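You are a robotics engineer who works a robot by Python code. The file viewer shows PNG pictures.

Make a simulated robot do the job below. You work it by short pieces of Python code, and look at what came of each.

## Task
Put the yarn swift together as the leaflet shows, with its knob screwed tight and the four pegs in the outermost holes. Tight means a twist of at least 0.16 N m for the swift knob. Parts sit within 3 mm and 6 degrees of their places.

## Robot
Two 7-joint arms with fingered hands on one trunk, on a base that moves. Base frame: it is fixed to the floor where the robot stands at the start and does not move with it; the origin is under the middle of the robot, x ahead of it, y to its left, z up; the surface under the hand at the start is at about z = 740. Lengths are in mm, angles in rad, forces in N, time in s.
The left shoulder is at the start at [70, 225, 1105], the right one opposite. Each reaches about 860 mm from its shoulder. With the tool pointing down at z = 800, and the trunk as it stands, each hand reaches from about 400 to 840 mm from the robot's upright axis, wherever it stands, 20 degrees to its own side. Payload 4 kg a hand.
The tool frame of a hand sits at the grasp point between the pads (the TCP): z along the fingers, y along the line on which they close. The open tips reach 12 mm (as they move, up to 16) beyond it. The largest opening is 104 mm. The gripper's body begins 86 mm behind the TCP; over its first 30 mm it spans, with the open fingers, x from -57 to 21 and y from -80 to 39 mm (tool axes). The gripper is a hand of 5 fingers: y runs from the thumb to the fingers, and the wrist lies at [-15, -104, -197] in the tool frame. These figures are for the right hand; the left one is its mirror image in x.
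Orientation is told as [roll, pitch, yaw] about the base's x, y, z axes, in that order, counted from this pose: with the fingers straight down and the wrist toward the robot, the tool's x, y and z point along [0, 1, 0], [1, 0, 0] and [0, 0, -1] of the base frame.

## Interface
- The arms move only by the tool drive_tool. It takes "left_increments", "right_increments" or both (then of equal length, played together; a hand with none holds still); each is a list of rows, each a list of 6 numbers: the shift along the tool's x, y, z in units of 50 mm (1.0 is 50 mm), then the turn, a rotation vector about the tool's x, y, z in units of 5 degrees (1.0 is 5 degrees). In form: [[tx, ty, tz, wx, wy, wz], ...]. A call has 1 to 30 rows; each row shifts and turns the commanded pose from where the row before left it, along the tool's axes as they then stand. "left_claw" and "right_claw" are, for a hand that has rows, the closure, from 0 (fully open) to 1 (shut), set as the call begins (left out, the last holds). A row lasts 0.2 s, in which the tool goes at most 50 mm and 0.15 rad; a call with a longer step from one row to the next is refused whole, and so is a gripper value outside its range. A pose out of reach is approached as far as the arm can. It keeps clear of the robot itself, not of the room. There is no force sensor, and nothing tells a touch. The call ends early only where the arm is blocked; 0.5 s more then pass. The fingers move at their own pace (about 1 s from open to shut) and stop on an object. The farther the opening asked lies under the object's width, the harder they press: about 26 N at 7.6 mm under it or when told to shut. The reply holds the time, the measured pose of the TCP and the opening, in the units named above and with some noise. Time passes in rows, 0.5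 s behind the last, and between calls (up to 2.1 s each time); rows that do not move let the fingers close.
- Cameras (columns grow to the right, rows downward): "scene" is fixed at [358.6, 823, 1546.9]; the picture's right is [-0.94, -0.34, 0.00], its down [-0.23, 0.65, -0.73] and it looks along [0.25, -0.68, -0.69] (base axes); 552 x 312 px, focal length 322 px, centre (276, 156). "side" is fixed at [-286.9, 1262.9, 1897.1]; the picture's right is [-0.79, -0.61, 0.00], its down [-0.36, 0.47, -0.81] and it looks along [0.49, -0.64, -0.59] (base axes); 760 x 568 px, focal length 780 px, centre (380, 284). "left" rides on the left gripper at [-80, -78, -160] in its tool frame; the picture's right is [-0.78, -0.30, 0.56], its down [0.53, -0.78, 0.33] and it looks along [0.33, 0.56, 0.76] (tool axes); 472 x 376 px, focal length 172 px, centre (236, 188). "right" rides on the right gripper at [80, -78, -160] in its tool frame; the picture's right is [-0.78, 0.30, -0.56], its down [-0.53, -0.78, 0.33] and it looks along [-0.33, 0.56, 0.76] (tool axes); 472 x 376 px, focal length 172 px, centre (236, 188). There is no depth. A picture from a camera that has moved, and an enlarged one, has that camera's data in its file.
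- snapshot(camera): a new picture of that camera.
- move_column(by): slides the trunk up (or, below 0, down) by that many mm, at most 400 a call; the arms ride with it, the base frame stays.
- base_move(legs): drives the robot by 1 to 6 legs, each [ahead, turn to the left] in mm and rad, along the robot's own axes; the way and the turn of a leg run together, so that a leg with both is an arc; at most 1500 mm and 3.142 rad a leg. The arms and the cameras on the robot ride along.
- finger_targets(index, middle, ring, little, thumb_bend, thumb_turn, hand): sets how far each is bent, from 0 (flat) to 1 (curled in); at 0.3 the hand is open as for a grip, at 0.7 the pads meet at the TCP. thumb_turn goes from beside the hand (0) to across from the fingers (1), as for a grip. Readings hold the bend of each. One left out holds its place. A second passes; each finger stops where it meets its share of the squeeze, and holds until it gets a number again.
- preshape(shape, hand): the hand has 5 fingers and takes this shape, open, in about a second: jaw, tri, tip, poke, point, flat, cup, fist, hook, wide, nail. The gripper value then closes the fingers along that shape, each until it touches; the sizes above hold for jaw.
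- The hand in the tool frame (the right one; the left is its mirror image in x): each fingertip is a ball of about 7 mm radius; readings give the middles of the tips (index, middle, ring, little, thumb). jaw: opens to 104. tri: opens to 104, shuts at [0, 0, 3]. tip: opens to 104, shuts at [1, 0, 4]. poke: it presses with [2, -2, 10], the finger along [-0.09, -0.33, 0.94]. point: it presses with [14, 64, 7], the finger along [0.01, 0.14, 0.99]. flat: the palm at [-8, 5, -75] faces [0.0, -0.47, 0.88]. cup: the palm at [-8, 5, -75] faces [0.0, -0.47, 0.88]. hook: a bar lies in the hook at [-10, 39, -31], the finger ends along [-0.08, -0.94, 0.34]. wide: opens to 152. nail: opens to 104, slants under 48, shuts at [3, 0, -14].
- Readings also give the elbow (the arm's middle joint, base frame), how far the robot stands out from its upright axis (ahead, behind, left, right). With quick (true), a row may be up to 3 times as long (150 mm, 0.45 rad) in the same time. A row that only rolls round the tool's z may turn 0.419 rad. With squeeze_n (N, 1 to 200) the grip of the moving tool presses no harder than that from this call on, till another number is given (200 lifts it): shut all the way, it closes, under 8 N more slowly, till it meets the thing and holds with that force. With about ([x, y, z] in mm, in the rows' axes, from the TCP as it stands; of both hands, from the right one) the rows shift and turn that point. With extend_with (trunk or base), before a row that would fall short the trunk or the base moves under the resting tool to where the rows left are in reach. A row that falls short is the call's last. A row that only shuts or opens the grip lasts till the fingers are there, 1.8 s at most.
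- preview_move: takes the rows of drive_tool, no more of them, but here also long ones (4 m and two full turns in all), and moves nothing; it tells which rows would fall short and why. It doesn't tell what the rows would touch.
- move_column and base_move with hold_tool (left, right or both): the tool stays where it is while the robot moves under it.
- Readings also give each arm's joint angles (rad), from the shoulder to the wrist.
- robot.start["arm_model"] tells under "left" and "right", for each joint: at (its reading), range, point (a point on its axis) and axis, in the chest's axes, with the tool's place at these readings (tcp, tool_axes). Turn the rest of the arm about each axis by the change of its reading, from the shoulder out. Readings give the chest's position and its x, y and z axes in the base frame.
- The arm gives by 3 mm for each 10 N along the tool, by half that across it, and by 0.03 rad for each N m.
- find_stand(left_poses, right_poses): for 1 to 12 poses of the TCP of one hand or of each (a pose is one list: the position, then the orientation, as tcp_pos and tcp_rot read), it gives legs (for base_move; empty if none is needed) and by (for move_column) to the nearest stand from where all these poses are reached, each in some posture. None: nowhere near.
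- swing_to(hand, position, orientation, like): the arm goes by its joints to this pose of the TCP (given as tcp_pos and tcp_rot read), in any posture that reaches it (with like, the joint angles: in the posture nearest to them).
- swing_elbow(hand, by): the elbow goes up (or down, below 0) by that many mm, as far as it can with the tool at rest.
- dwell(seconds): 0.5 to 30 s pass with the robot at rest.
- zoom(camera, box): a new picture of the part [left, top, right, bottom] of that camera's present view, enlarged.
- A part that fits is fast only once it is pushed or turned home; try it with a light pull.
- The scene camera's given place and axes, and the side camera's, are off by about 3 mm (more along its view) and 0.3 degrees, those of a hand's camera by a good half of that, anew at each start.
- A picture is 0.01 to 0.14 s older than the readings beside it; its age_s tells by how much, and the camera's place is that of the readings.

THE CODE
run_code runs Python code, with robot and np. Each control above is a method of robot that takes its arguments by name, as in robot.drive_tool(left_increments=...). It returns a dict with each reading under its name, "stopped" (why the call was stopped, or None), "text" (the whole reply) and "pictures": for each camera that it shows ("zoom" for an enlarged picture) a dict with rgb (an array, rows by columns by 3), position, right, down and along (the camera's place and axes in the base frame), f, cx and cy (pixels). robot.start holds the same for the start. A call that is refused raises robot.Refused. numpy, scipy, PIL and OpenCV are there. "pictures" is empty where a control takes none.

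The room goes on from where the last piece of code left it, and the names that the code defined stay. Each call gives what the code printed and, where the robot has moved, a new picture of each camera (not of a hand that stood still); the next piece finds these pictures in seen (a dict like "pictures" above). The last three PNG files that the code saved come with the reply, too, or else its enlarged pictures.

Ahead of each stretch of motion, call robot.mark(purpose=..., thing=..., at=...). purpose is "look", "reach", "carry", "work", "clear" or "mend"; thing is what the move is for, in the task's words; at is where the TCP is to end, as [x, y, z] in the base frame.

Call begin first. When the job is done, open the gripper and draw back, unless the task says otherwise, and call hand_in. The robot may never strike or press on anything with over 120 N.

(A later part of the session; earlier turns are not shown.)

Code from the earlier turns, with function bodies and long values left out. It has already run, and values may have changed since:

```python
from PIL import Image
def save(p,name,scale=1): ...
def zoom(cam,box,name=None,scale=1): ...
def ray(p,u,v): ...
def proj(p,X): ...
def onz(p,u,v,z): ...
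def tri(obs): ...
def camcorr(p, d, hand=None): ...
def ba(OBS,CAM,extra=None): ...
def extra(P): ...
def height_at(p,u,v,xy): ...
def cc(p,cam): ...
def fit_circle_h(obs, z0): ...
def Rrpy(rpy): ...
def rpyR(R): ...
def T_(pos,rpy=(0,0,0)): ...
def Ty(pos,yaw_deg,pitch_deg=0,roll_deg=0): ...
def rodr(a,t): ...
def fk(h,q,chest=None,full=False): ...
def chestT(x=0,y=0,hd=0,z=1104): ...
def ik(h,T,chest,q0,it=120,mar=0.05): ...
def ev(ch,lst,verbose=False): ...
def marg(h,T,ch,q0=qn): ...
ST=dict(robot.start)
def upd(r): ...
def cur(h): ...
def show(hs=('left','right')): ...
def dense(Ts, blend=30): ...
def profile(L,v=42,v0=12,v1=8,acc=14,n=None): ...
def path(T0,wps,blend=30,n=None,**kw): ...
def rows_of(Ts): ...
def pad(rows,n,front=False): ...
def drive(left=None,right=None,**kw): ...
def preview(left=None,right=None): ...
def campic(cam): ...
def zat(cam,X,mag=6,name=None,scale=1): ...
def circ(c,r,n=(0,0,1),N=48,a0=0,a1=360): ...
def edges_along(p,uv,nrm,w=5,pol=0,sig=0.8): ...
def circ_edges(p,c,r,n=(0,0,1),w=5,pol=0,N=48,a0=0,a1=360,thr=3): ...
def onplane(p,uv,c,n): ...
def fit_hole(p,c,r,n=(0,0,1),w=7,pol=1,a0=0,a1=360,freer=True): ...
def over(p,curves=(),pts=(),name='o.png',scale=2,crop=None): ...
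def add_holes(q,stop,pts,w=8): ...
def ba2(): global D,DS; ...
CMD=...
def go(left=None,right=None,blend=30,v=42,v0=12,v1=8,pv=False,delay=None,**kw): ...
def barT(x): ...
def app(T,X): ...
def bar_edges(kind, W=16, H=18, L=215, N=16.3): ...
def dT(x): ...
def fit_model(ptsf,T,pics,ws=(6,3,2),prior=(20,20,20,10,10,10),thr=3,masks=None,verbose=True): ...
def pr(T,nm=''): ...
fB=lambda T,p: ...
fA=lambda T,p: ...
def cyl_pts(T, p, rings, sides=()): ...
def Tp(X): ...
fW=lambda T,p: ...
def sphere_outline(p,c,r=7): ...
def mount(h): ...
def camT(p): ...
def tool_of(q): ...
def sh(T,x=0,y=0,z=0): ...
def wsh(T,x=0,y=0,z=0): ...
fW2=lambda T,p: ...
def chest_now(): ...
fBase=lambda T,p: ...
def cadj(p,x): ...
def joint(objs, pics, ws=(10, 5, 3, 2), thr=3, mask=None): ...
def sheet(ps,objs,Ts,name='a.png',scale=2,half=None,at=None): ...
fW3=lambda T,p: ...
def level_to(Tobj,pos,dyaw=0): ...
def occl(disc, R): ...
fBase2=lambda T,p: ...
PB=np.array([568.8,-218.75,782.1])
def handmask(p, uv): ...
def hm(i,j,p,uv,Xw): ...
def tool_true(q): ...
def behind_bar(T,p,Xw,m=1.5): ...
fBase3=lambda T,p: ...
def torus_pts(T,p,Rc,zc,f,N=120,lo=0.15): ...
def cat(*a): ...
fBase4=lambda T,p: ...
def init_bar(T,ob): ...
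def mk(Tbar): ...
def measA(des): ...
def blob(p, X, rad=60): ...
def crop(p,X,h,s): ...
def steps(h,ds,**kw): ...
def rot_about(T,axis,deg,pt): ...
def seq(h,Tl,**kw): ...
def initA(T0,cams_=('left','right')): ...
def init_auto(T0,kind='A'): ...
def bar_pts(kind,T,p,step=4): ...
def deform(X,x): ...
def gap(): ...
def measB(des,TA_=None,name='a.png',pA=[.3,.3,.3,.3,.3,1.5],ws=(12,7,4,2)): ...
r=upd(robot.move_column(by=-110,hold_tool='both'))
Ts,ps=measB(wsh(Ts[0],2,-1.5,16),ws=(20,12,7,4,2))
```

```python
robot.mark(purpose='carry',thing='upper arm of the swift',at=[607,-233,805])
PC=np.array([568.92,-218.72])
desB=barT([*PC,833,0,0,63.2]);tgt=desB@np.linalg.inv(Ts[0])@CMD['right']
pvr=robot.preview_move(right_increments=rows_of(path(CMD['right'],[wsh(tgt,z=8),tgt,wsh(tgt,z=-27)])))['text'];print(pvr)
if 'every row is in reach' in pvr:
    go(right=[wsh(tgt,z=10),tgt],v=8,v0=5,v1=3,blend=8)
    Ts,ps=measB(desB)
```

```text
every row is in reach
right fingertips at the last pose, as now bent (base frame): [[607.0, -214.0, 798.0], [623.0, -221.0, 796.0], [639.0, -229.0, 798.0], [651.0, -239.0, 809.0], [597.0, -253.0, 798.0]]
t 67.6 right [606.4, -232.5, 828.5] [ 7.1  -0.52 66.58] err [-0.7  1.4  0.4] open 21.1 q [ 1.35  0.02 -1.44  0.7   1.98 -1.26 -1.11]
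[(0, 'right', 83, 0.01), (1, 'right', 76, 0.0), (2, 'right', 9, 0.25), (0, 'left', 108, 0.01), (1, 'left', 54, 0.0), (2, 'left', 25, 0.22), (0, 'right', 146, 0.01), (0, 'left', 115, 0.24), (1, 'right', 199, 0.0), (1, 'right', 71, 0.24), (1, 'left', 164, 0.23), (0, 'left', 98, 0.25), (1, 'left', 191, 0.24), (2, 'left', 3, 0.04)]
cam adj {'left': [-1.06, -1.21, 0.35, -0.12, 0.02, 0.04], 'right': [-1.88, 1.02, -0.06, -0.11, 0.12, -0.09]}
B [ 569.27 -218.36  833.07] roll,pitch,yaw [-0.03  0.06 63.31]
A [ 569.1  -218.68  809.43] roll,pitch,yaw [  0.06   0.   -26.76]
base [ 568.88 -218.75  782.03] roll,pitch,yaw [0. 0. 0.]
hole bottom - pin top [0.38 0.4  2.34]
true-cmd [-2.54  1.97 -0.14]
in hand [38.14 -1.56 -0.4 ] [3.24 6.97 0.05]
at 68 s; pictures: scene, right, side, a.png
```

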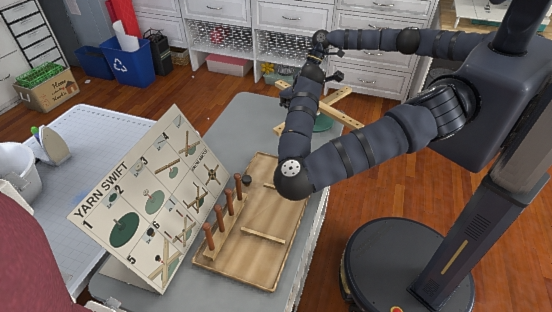

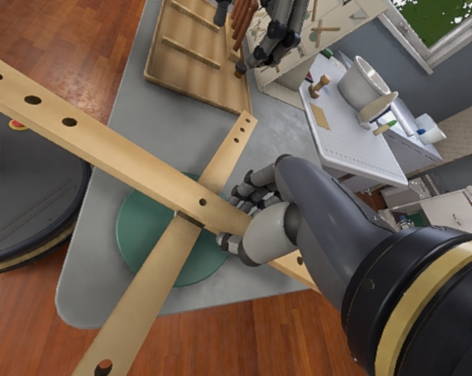

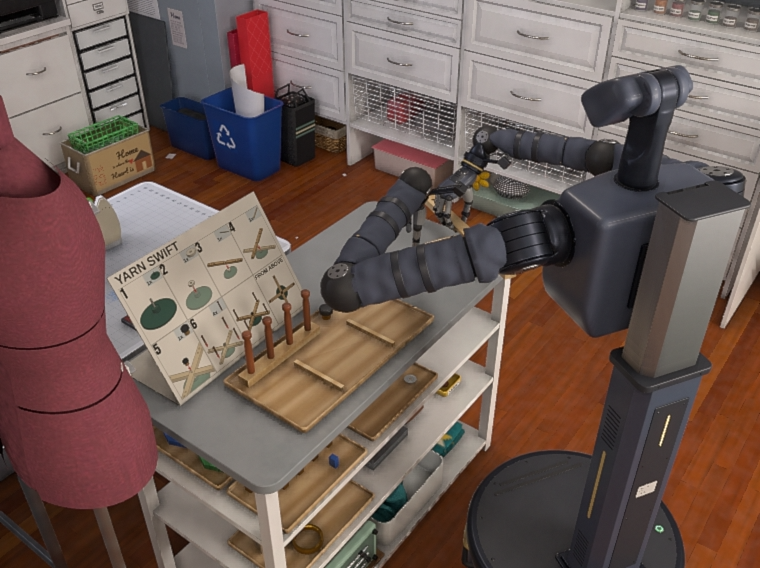

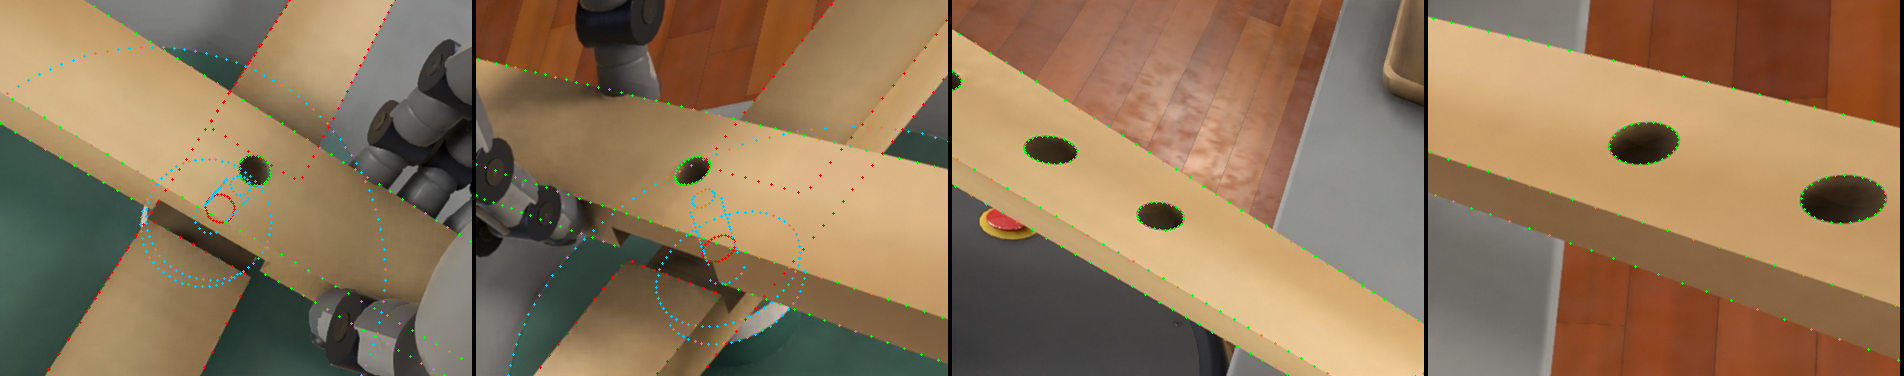

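```python
steps('right',[(-0.35,-0.38,-1),(0,0,-2.5),(0,0,-3),(0,0,-3),(0,0,-2.5)])
Ts,ps=measB(wsh(Ts[0],-0.35,-0.38,-12));gap()
```

```text
t 69.0 right [606.8, -232.1, 816.3] [ 7.1  -0.57 66.46] err [0.  2.2 0.2] open 21.1
[(0, 'right', 79, 0.04), (1, 'right', 67, 0.22), (2, 'right', 19, 0.13), (0, 'left', 96, 0.23), (1, 'left', 55, 0.23), (2, 'left', 23, 0.6), (0, 'right', 146, 0.01), (0, 'left', 117, 0.03), (1, 'right', 198, 0.02), (1, 'right', 57, 0.24), (1, 'left', 164, 0.23), (0, 'left', 99, 0.22), (1, 'left', 191, 0.06), (2, 'left', 3, 0.24)]
cam adj {'left': [-1.04, -1.26, 0.17, -0.09, 0.0, 0.03], 'right': [-2.42, 0.94, 0.71, -0.08, -0.03, -0.07]}
B [ 568.64 -218.19  819.88] roll,pitch,yaw [-0.09 -0.07 63.35]
A [ 569.11 -218.56  809.18] roll,pitch,yaw [  0.01   0.06 -26.69]
base [ 568.9  -218.87  782.27] roll,pitch,yaw [0. 0. 0.]
hole bottom - pin top [ -0.25   0.68 -11.09]
true-cmd [-2.75  2.58 -1.29]
in hand [38.19 -1.64 -0.38] [3.19 7.09 0.12]
at 69 s; pictures: scene, right, side, a.png, b.png
```

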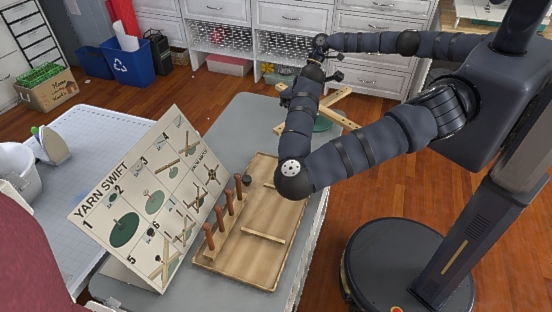

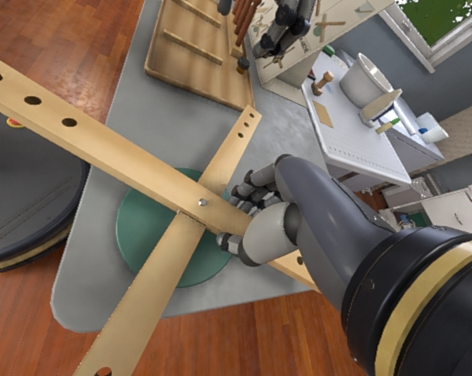

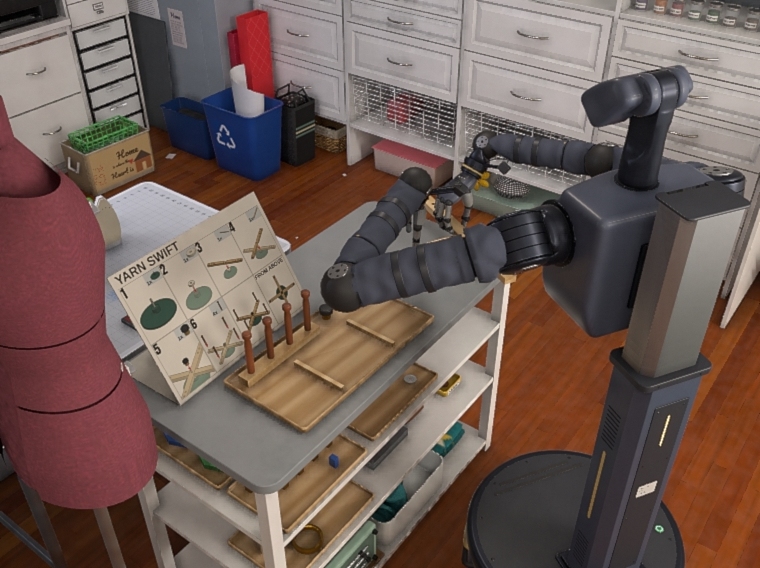

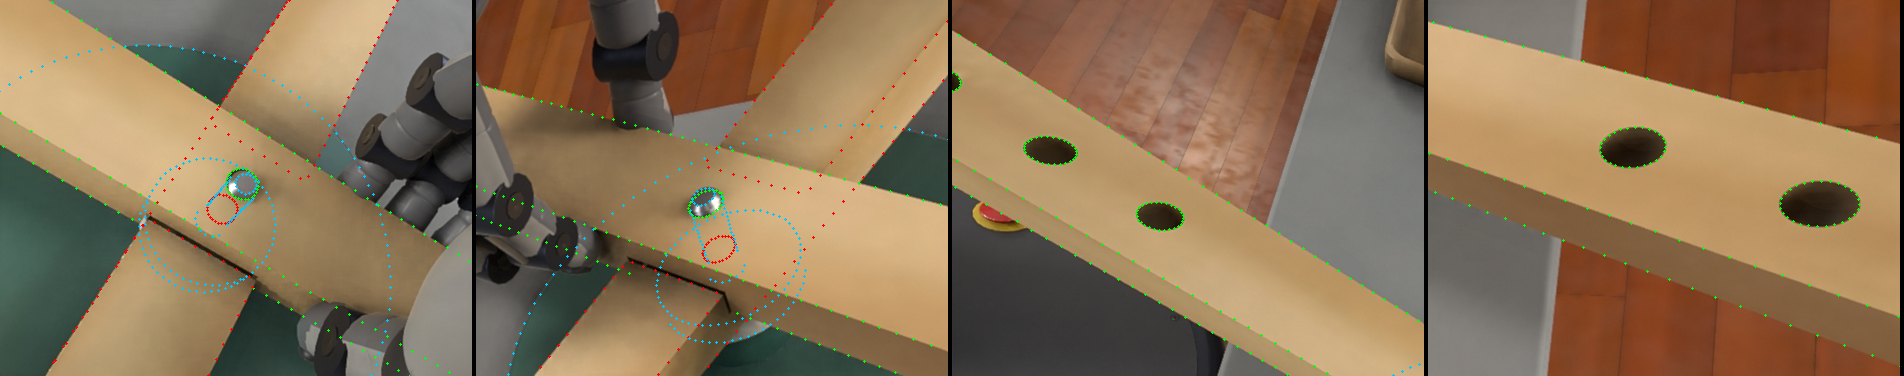

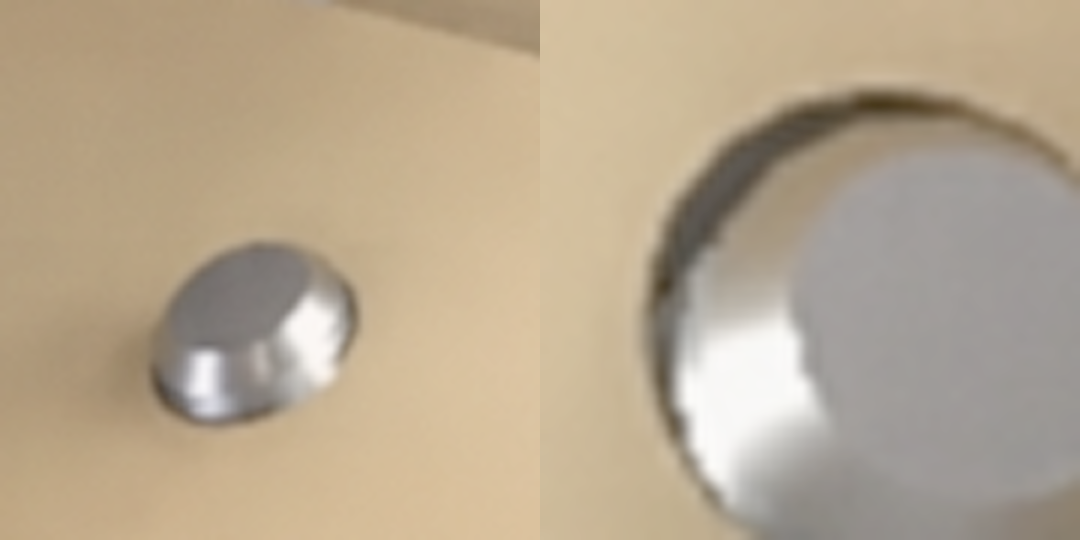

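```python
steps('right',[(0.24,-0.36,0),(0,0,-0.8),(0,0,-1.0),(0,0,-1.2)])
Ts,ps=measB(wsh(Ts[0],0.2,-0.3,-2))
```

```text
t 70.0 right [606.2, -234.5, 815.5] [ 7.1  -0.57 66.58] err [-0.8  0.1  2.4] open 21.4
[(0, 'right', 79, 0.24), (1, 'right', 78, 0.01), (2, 'right', 19, 0.22), (0, 'left', 98, 0.22), (1, 'left', 51, 0.22), (2, 'left', 28, 0.55), (0, 'right', 155, 0.01), (0, 'left', 118, 0.23), (1, 'right', 196, 0.01), (1, 'right', 60, 0.01), (1, 'left', 163, 0.2), (0, 'left', 92, 0.22), (1, 'left', 188, 0.23), (2, 'left', 3, 0.04)]
cam adj {'left': [-1.27, -1.19, 0.1, -0.1, -0.02, 0.02], 'right': [-1.79, 1.01, 0.56, -0.04, -0.05, -0.07]}
B [ 569.56 -218.39  819.27] roll,pitch,yaw [ 0.06  0.24 62.3 ]
A [ 569.22 -218.61  809.2 ] roll,pitch,yaw [  0.05   0.05 -27.05]
base [ 568.76 -218.82  782.23] roll,pitch,yaw [0. 0. 0.]
hole bottom - pin top [  0.76   0.44 -11.65]
true-cmd [-2.86  2.19  0.93]
in hand [37.7  -0.82 -0.61] [4.24 6.77 0.1 ]
at 70 s; pictures: scene, side, a.png
```

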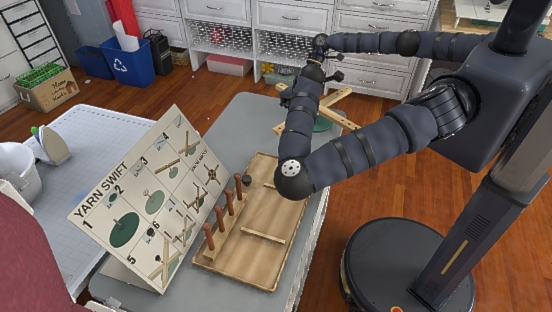

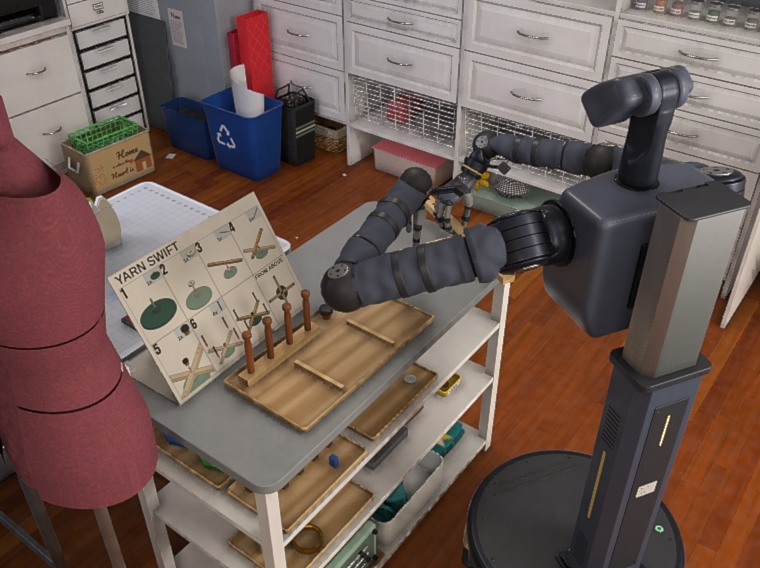

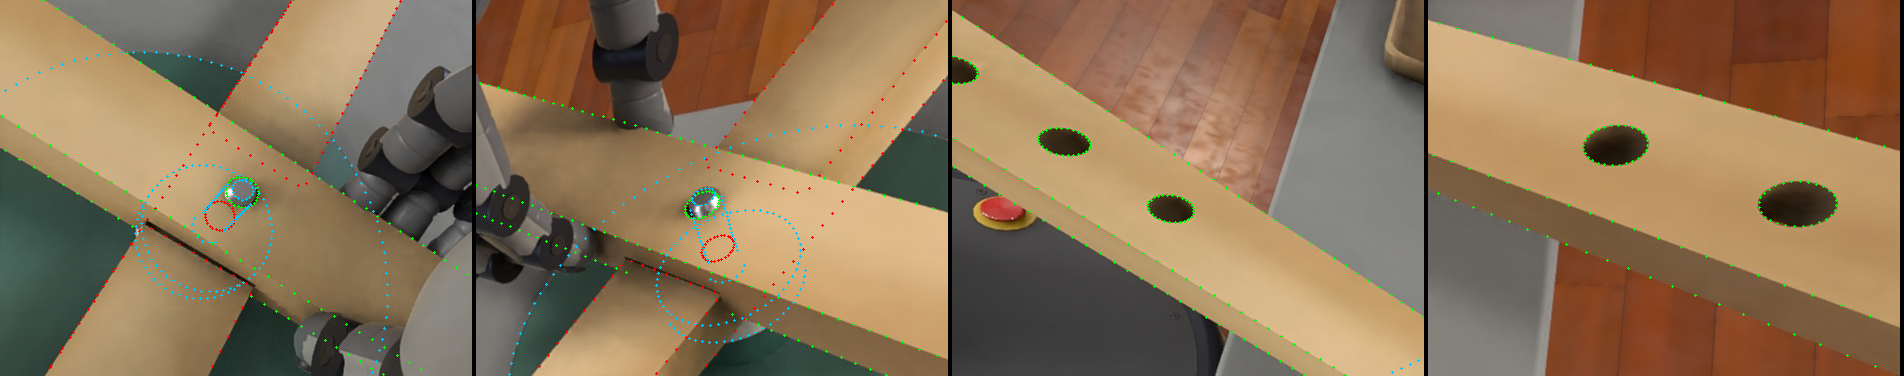

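```python
gap()
u=np.array([-0.85,-0.52,0])
steps('right',[tuple(u*0.35),tuple(u*0.3),tuple(u*0.3),tuple(u*0.25),(0,0,-0.5)])
Ts,ps=measB(wsh(Ts[0],-0.5,-0.3,-1))
```

```text
t 71.1 right [606.7, -234.6, 813.0] [ 7.28 -0.46 66.52] err [0.7 0.7 0.4] open 21.4
[(0, 'right', 83, 0.21), (1, 'right', 78, 0.01), (2, 'right', 20, 0.21), (0, 'left', 99, 0.09), (1, 'left', 50, 0.22), (2, 'left', 24, 0.34), (0, 'right', 151, 0.02), (0, 'left', 118, 0.21), (1, 'right', 196, 0.01), (1, 'right', 59, 0.0), (1, 'left', 164, 0.22), (0, 'left', 90, 0.2), (1, 'left', 187, 0.23), (2, 'left', 3, 0.16)]
cam adj {'left': [-1.33, -1.02, 0.19, -0.15, -0.02, 0.01], 'right': [-2.25, 1.7, 1.05, -0.05, -0.02, -0.05]}
B [ 569.44 -218.49  819.46] roll,pitch,yaw [ 0.26  1.81 61.85]
A [ 569.17 -218.7   809.39] roll,pitch,yaw [  0.02  -0.01 -27.07]
base [ 568.84 -218.76  782.02] roll,pitch,yaw [ 0.  0. -0.]
hole bottom - pin top [  0.33   0.37 -11.25]
true-cmd [-2.48  2.58  0.46]
in hand [37.42 -0.53 -1.73] [4.63 5.32 0.15]
at 71 s; pictures: scene, side, b.png, a.png
```

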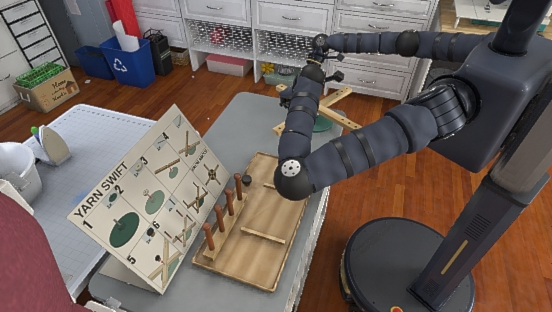

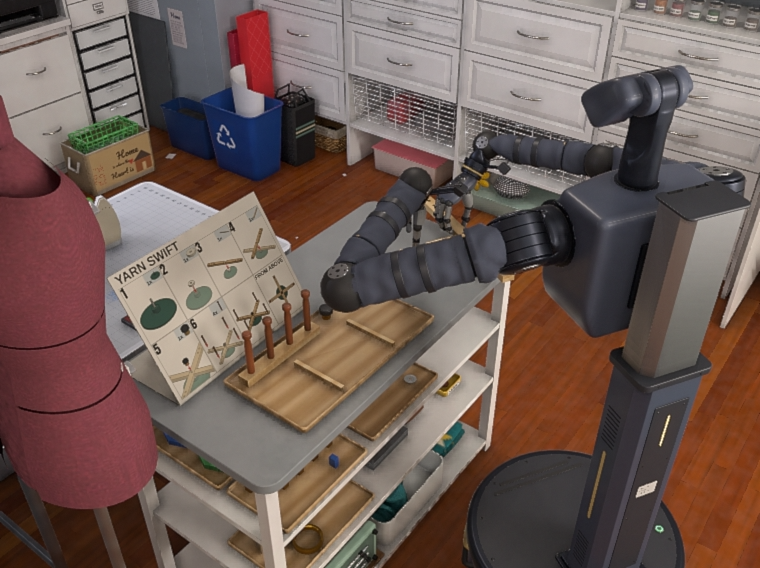

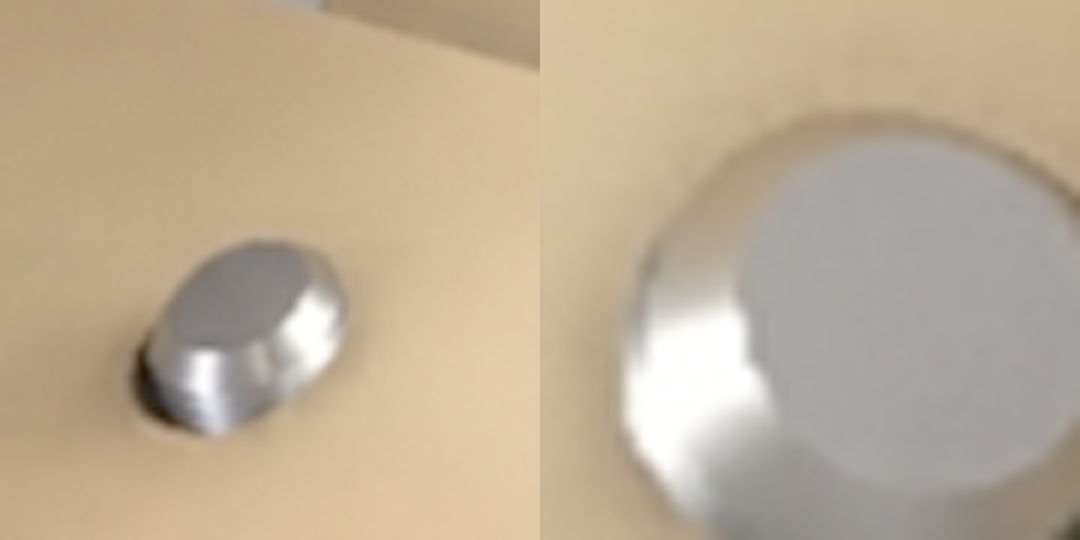

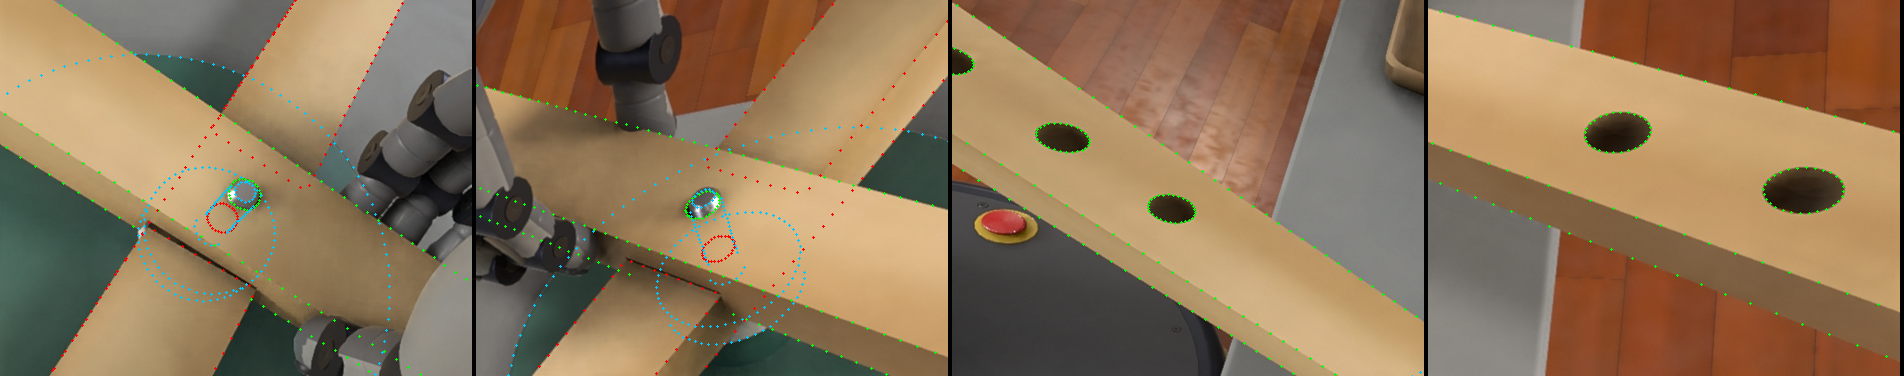

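```python
T=CMD['right'];gp=app(T,[-3,-1.5,3.3])[0];ax=Ts[0][:3,0].copy();ax[2]=0
Tl=[wsh(rot_about(rot_about(T,ax,-4*k,gp),[0,0,1],2.5*k,gp),z=0.8*k) for k in(0.2,0.4,0.6,0.8,1.0)]
seq('right',Tl)
Ts,ps=measB(barT([569,-218.7,818.5,0,-1,62.5]),ws=(16,10,6,3,2))
```

```text
t 72.3 right [605.0, -234.3, 812.7] [ 3.15 -0.34 69.04] err [-0.7  0.9 -0.5] open 21.5
[(0, 'right', 21, 0.44), (1, 'right', 60, 0.02), (2, 'right', 23, 0.2), (0, 'left', 10, 0.37), (1, 'left', 53, 0.22), (2, 'left', 26, 0.51), (0, 'right', 13, 0.39), (0, 'left', 12, 0.53), (1, 'right', 167, 0.01), (1, 'right', 63, 0.16), (1, 'left', 162, 0.21), (0, 'left', 53, 0.71), (1, 'left', 191, 0.24), (2, 'left', 3, 0.07)]
cam adj {'left': [-1.55, -1.14, 0.13, -0.08, -0.06, 0.07], 'right': [-1.89, 0.61, 0.24, 0.0, 0.08, -0.15]}
B [ 567.35 -220.9   818.92] roll,pitch,yaw [-1.48 -0.06 62.66]
A [ 569.18 -218.72  809.19] roll,pitch,yaw [  0.11   0.08 -26.63]
base [ 568.85 -218.67  782.26] roll,pitch,yaw [ 0. -0.  0.]
hole bottom - pin top [ -1.38  -2.03 -12.03]
true-cmd [-3.    3.07 -0.79]
in hand [37.31 -2.1  -4.49] [ 6.3   3.15 -1.33]
at 72 s; pictures: scene, right, side, a.png
```

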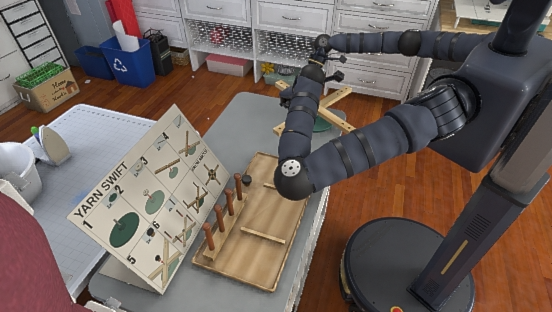

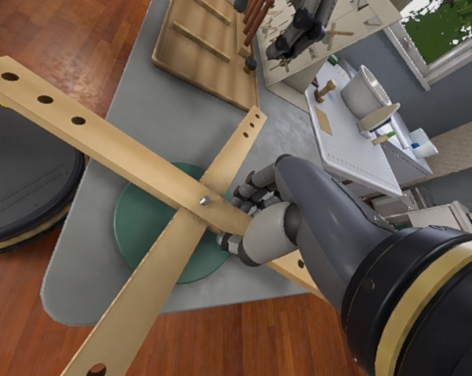

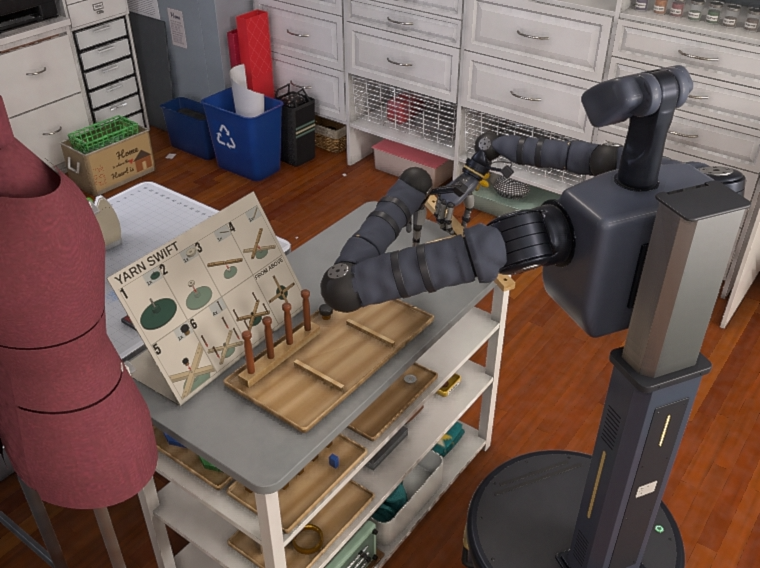

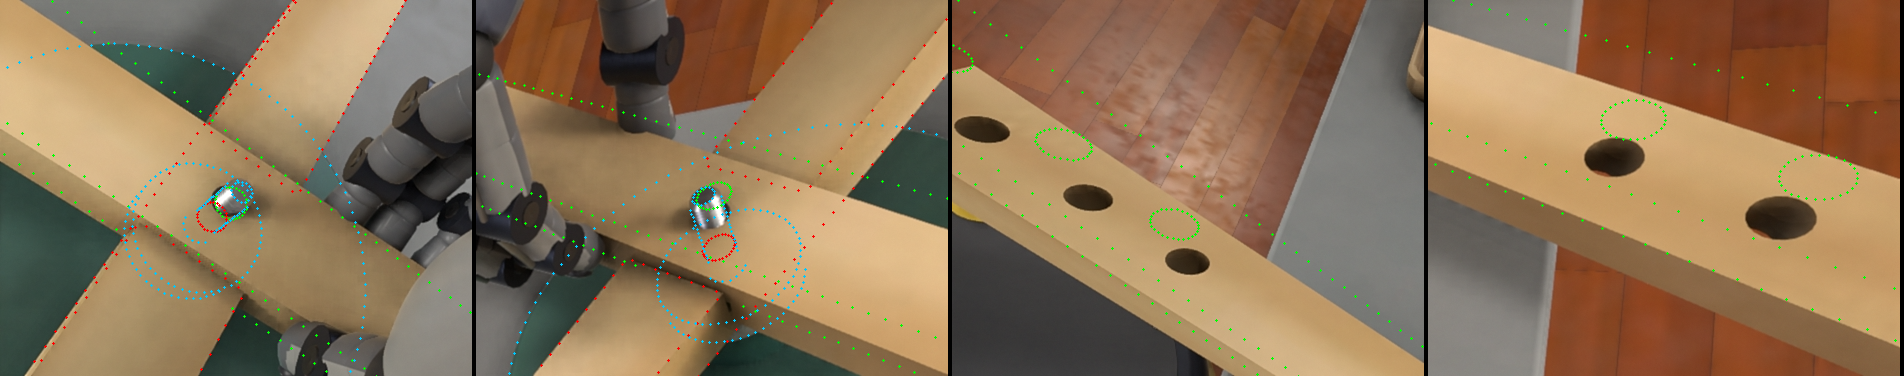

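```python
T0=init_bar(barT([568.9,-218.7,815.5,0,-4,63.3]),[(ps[2],'L1',0,(235,261)),(ps[2],'L2',0,(136,197)),(ps[2],'L3',0,(30,129)),(ps[3],'L1',0,(186,157)),(ps[3],'L2',0,(353,218))])
Ts,ps=measB(T0)
dz=app(Ts[0],[0,-40,0])[0][2]-809.3;print('down',dz)
if 4<dz<12:
    T=CMD['right'];gp=app(T,[-3,-1.5,3.3])[0]
    seq('right',[wsh(rot_about(rot_about(T,ax,-2*k,gp),[0,0,1],-1.0*k,gp),z=-(dz+0.8)*k) for k in(0.15,0.35,0.55,0.75,0.9,1.0)])
    Ts,ps=measB(barT([568.9,-218.7,809.4,0,0,63.3]),ws=(16,10,6,3,2))
```

```text
[ 0.03  0.95 -0.96 -0.86  0.    0.25] 0.9380243470972118
[(0, 'right', 71, 0.03), (1, 'right', 62, 0.09), (2, 'right', 29, 0.19), (0, 'left', 93, 0.21), (1, 'left', 54, 0.18), (2, 'left', 26, 0.49), (0, 'right', 174, 0.02), (0, 'left', 122, 0.07), (1, 'right', 165, 0.11), (1, 'right', 63, 0.12), (1, 'left', 163, 0.19), (0, 'left', 112, 0.21), (1, 'left', 191, 0.07), (2, 'left', 3, 0.05)]
cam adj {'left': [-1.48, -1.33, 0.27, -0.05, -0.04, 0.07], 'right': [-1.99, 0.63, 0.2, -0.0, 0.04, -0.15]}
B [ 568.02 -218.65  814.16] roll,pitch,yaw [-0.1  -4.83 63.43]
A [ 569.19 -218.74  809.18] roll,pitch,yaw [  0.11   0.1  -26.63]
base [ 568.82 -218.66  782.28] roll,pitch,yaw [ 0. -0.  0.]
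hole bottom - pin top [ -0.11  -0.32 -16.79]
true-cmd [-2.98  3.07 -0.76]
in hand [37.25  0.19  0.29] [5.48 7.87 0.1 ]
down 8.229900639647553
t 73.8 right [604.7, -234.2, 805.7] [ 1.15 -0.17 68.41] err [-0.9  0.9  1.6] open 21.6
[(0, 'right', 61, 0.17), (1, 'right', 65, 0.02), (2, 'right', 25, 0.2), (0, 'left', 77, 0.22), (1, 'left', 60, 0.12), (2, 'left', 26, 0.56), (0, 'right', 130, 0.05), (0, 'left', 120, 0.16), (1, 'right', 185, 0.07), (1, 'right', 44, 0.1), (1, 'left', 165, 0.19), (0, 'left', 111, 0.22), (1, 'left', 191, 0.22), (2, 'left', 3, 0.02)]
cam adj {'left': [-1.05, -1.38, 0.39, -0.02, -0.02, 0.0], 'right': [-1.34, 0.97, 0.22, 0.05, -0.04, -0.06]}
B [ 568.76 -218.98  809.3 ] roll,pitch,yaw [-0.01 -0.72 63.14]
A [ 569.04 -218.72  809.15] roll,pitch,yaw [ -0.07   0.13 -26.75]
base [ 568.92 -218.69  782.3 ] roll,pitch,yaw [ 0. -0.  0.]
hole bottom - pin top [ -0.06  -0.34 -21.7 ]
true-cmd [-2.6   2.73  0.43]
in hand [36.87 -0.14 -4.12] [5.18 1.73 0.18]
at 74 s; pictures: scene, right, side, a.png
```

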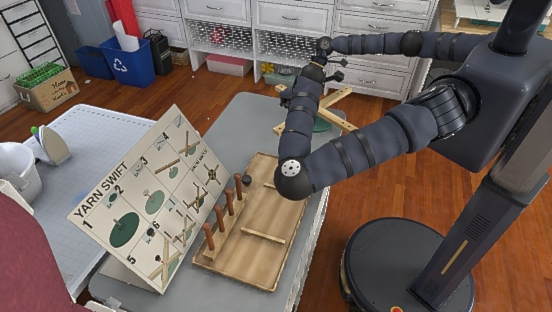

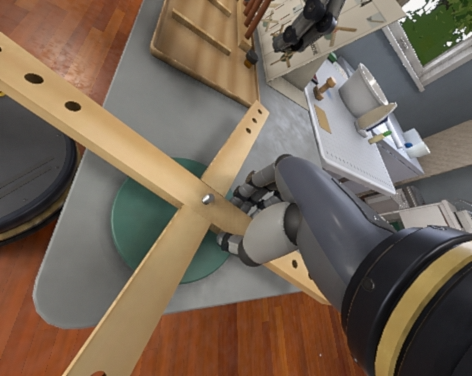

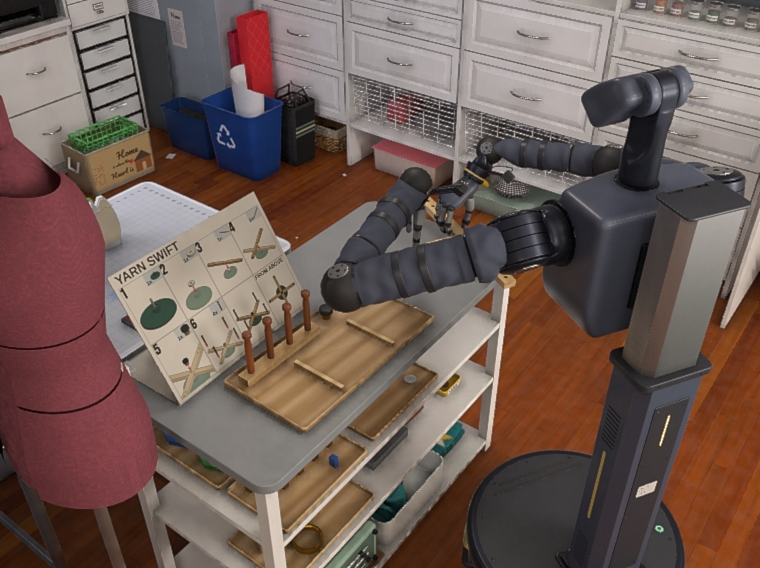

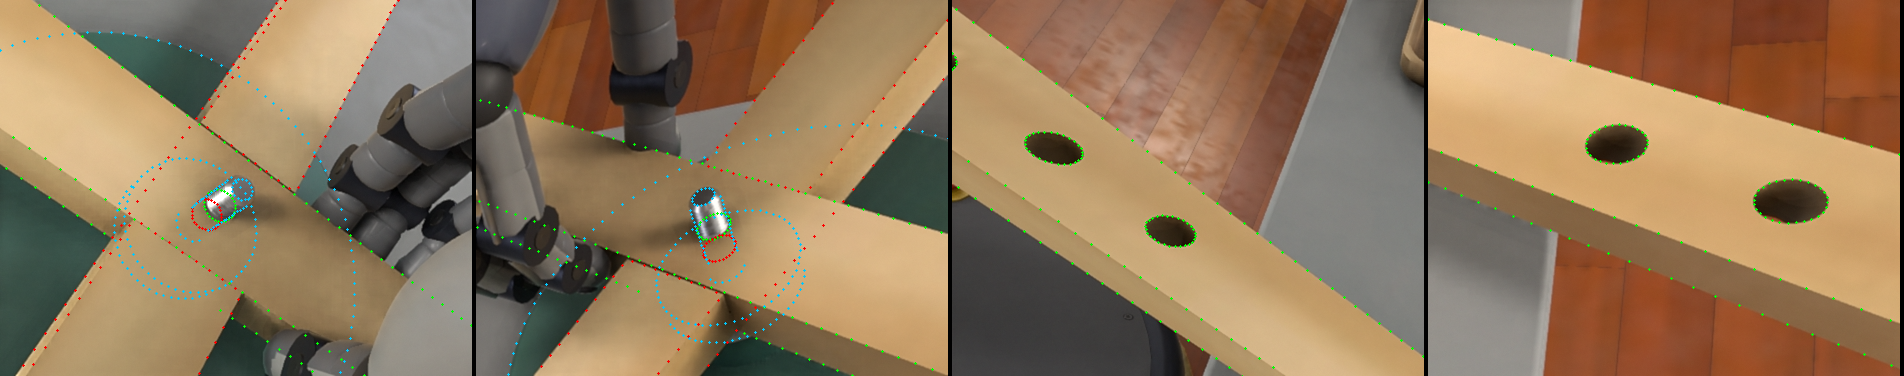

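```python
TBs,TAs=Ts[0],Ts[1]
park=Ty([445,-545,930],62)
def view(Ttool,h,pts):
    M=Ttool@mount(h);p=dict(position=M[:3,3],right=M[:3,0],down=M[:3,1],along=M[:3,2],f=172,cx=236,cy=188,cam=h);p['raw']=p
    uv=proj(p,np.array(pts,float));return uv.round(),handmask(p,uv)
HP=[app(TAs,[0,194.3,0])[0],app(TBs,[0,194.3,0])[0],app(TAs,[0,-194.3,0])[0],app(TBs,[0,-194.3,0])[0]]
print(np.array(HP))
for yw in(50,62,75):
    print(yw,*view(Ty([445,-545,930],yw),'right',[PB+[0,0,40]]+HP+[h+[0,0,60] for h in HP]))
RW=[wsh(CMD['right'],z=75),Ty([520,-420,925],64),park]
LW=[Ty([670,150,890],-10),Ty([685,191.5,860],0),Ty([686.5,192.5,822],0)]
go(left=LW,right=RW,blend={'left':[50,20],'right':[35,60]},pv=True)
```

```text
[[ 656.51  -45.22  809.58]
 [ 395.43 -131.21  806.87]
 [ 481.58 -392.22  808.72]
 [ 742.09 -306.75  811.73]]
50 [[213.  87.]
 [222.  51.]
 [124.  34.]
 [193. 152.]
 [269. 129.]
 [233.  31.]
 [126.  -1.]
 [206. 135.]
 [285. 116.]] [ True  True  True  True  True  True  True  True  True]
62 [[238. 104.]
 [252.  76.]
 [168.  51.]
 [209. 157.]
 [285. 150.]
 [264.  60.]
 [176.  23.]
 [223. 142.]
 [302. 139.]] [ True  True  True  True  True  True  True  True  True]
75 [[260. 124.]
 [278. 103.]
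 [206.  71.]
 [223. 166.]
 [300. 174.]
 [291.  89.]
 [217.  49.]
 [239. 152.]
 [318. 165.]] [ True  True  True  True False  True  True  True False]
14 rows: every row is in reach
left fingertips at the last pose, as now bent (base frame): [[720.0, 184.0, 818.0], [721.0, 200.0, 818.0], [679.0, 217.0, 877.0], [678.0, 229.0, 884.0], [650.0, 192.0, 819.0]]
right fingertips at the last pose, as now bent (base frame): [[449.0, -525.0, 925.0], [461.0, -533.0, 925.0], [476.0, -542.0, 929.0], [489.0, -552.0, 941.0], [434.0, -564.0, 926.0]]
at 74 s; pictures: scene, side
```

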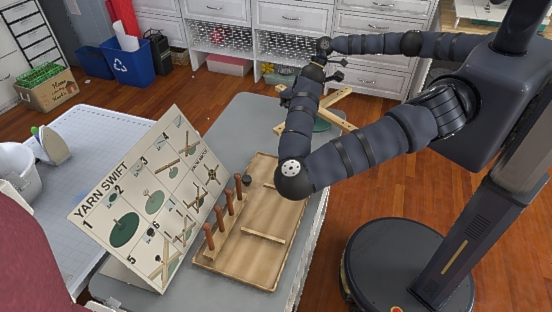

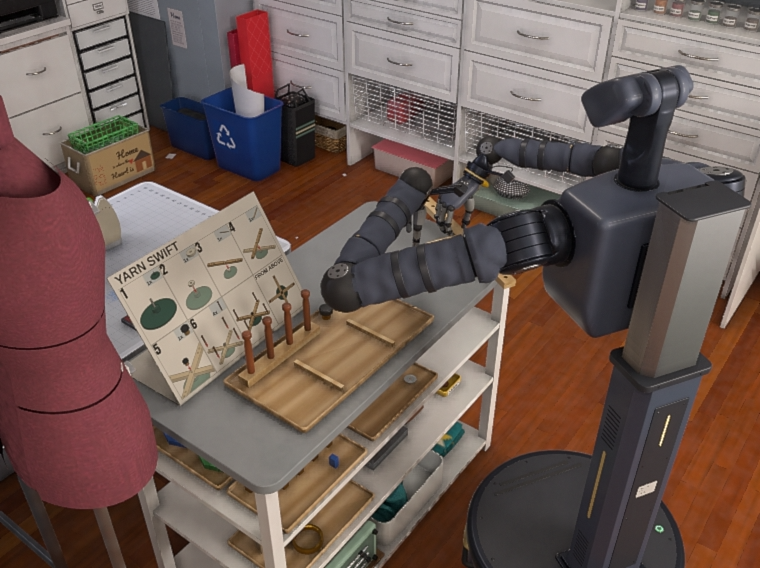

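```python
park=Ty([445,-545,930],54);RW=[wsh(CMD['right'],z=75),Ty([520,-420,925],60),park]
robot.mark(purpose='clear',thing='upper arm of the swift',at=[445,-545,930])
r=drive(right=[[0]*6],right_claw=0.45)
robot.mark(purpose='reach',thing='swift knob',at=[686,193,773])
go(left=LW,right=RW,blend={'left':[50,20],'right':[35,60]},v=42)
KP=np.array([684.65,193.35,777.8])
a=zat('left',KP,6,'lk1');b=zat('scene',KP,6,'ck1');c=zat('side',KP,6,'sk1')
Image.fromarray(np.hstack([crop(a,KP,130,600),crop(b,KP,60,600),crop(c,KP,80,600)])).save('a.png')
```

```text
t 78.4 left [685.7, 192.6, 822.7] [ 0.11  0.23 -0.06] err [-0.8  0.1  0.7] open 55.2 q [ 0.43  1.6  -0.8   2.05  0.75 -0.97  1.33]
t 78.4 right [445.0, -546.4, 929.4] [-0.11 -0.4  54.09] err [ 0.  -1.4 -0.6] open 56.9 q [ 1.45  0.8  -1.33  1.07  2.04 -1.44 -1.24]
at 78 s; pictures: scene, right, left, side, a.png
```

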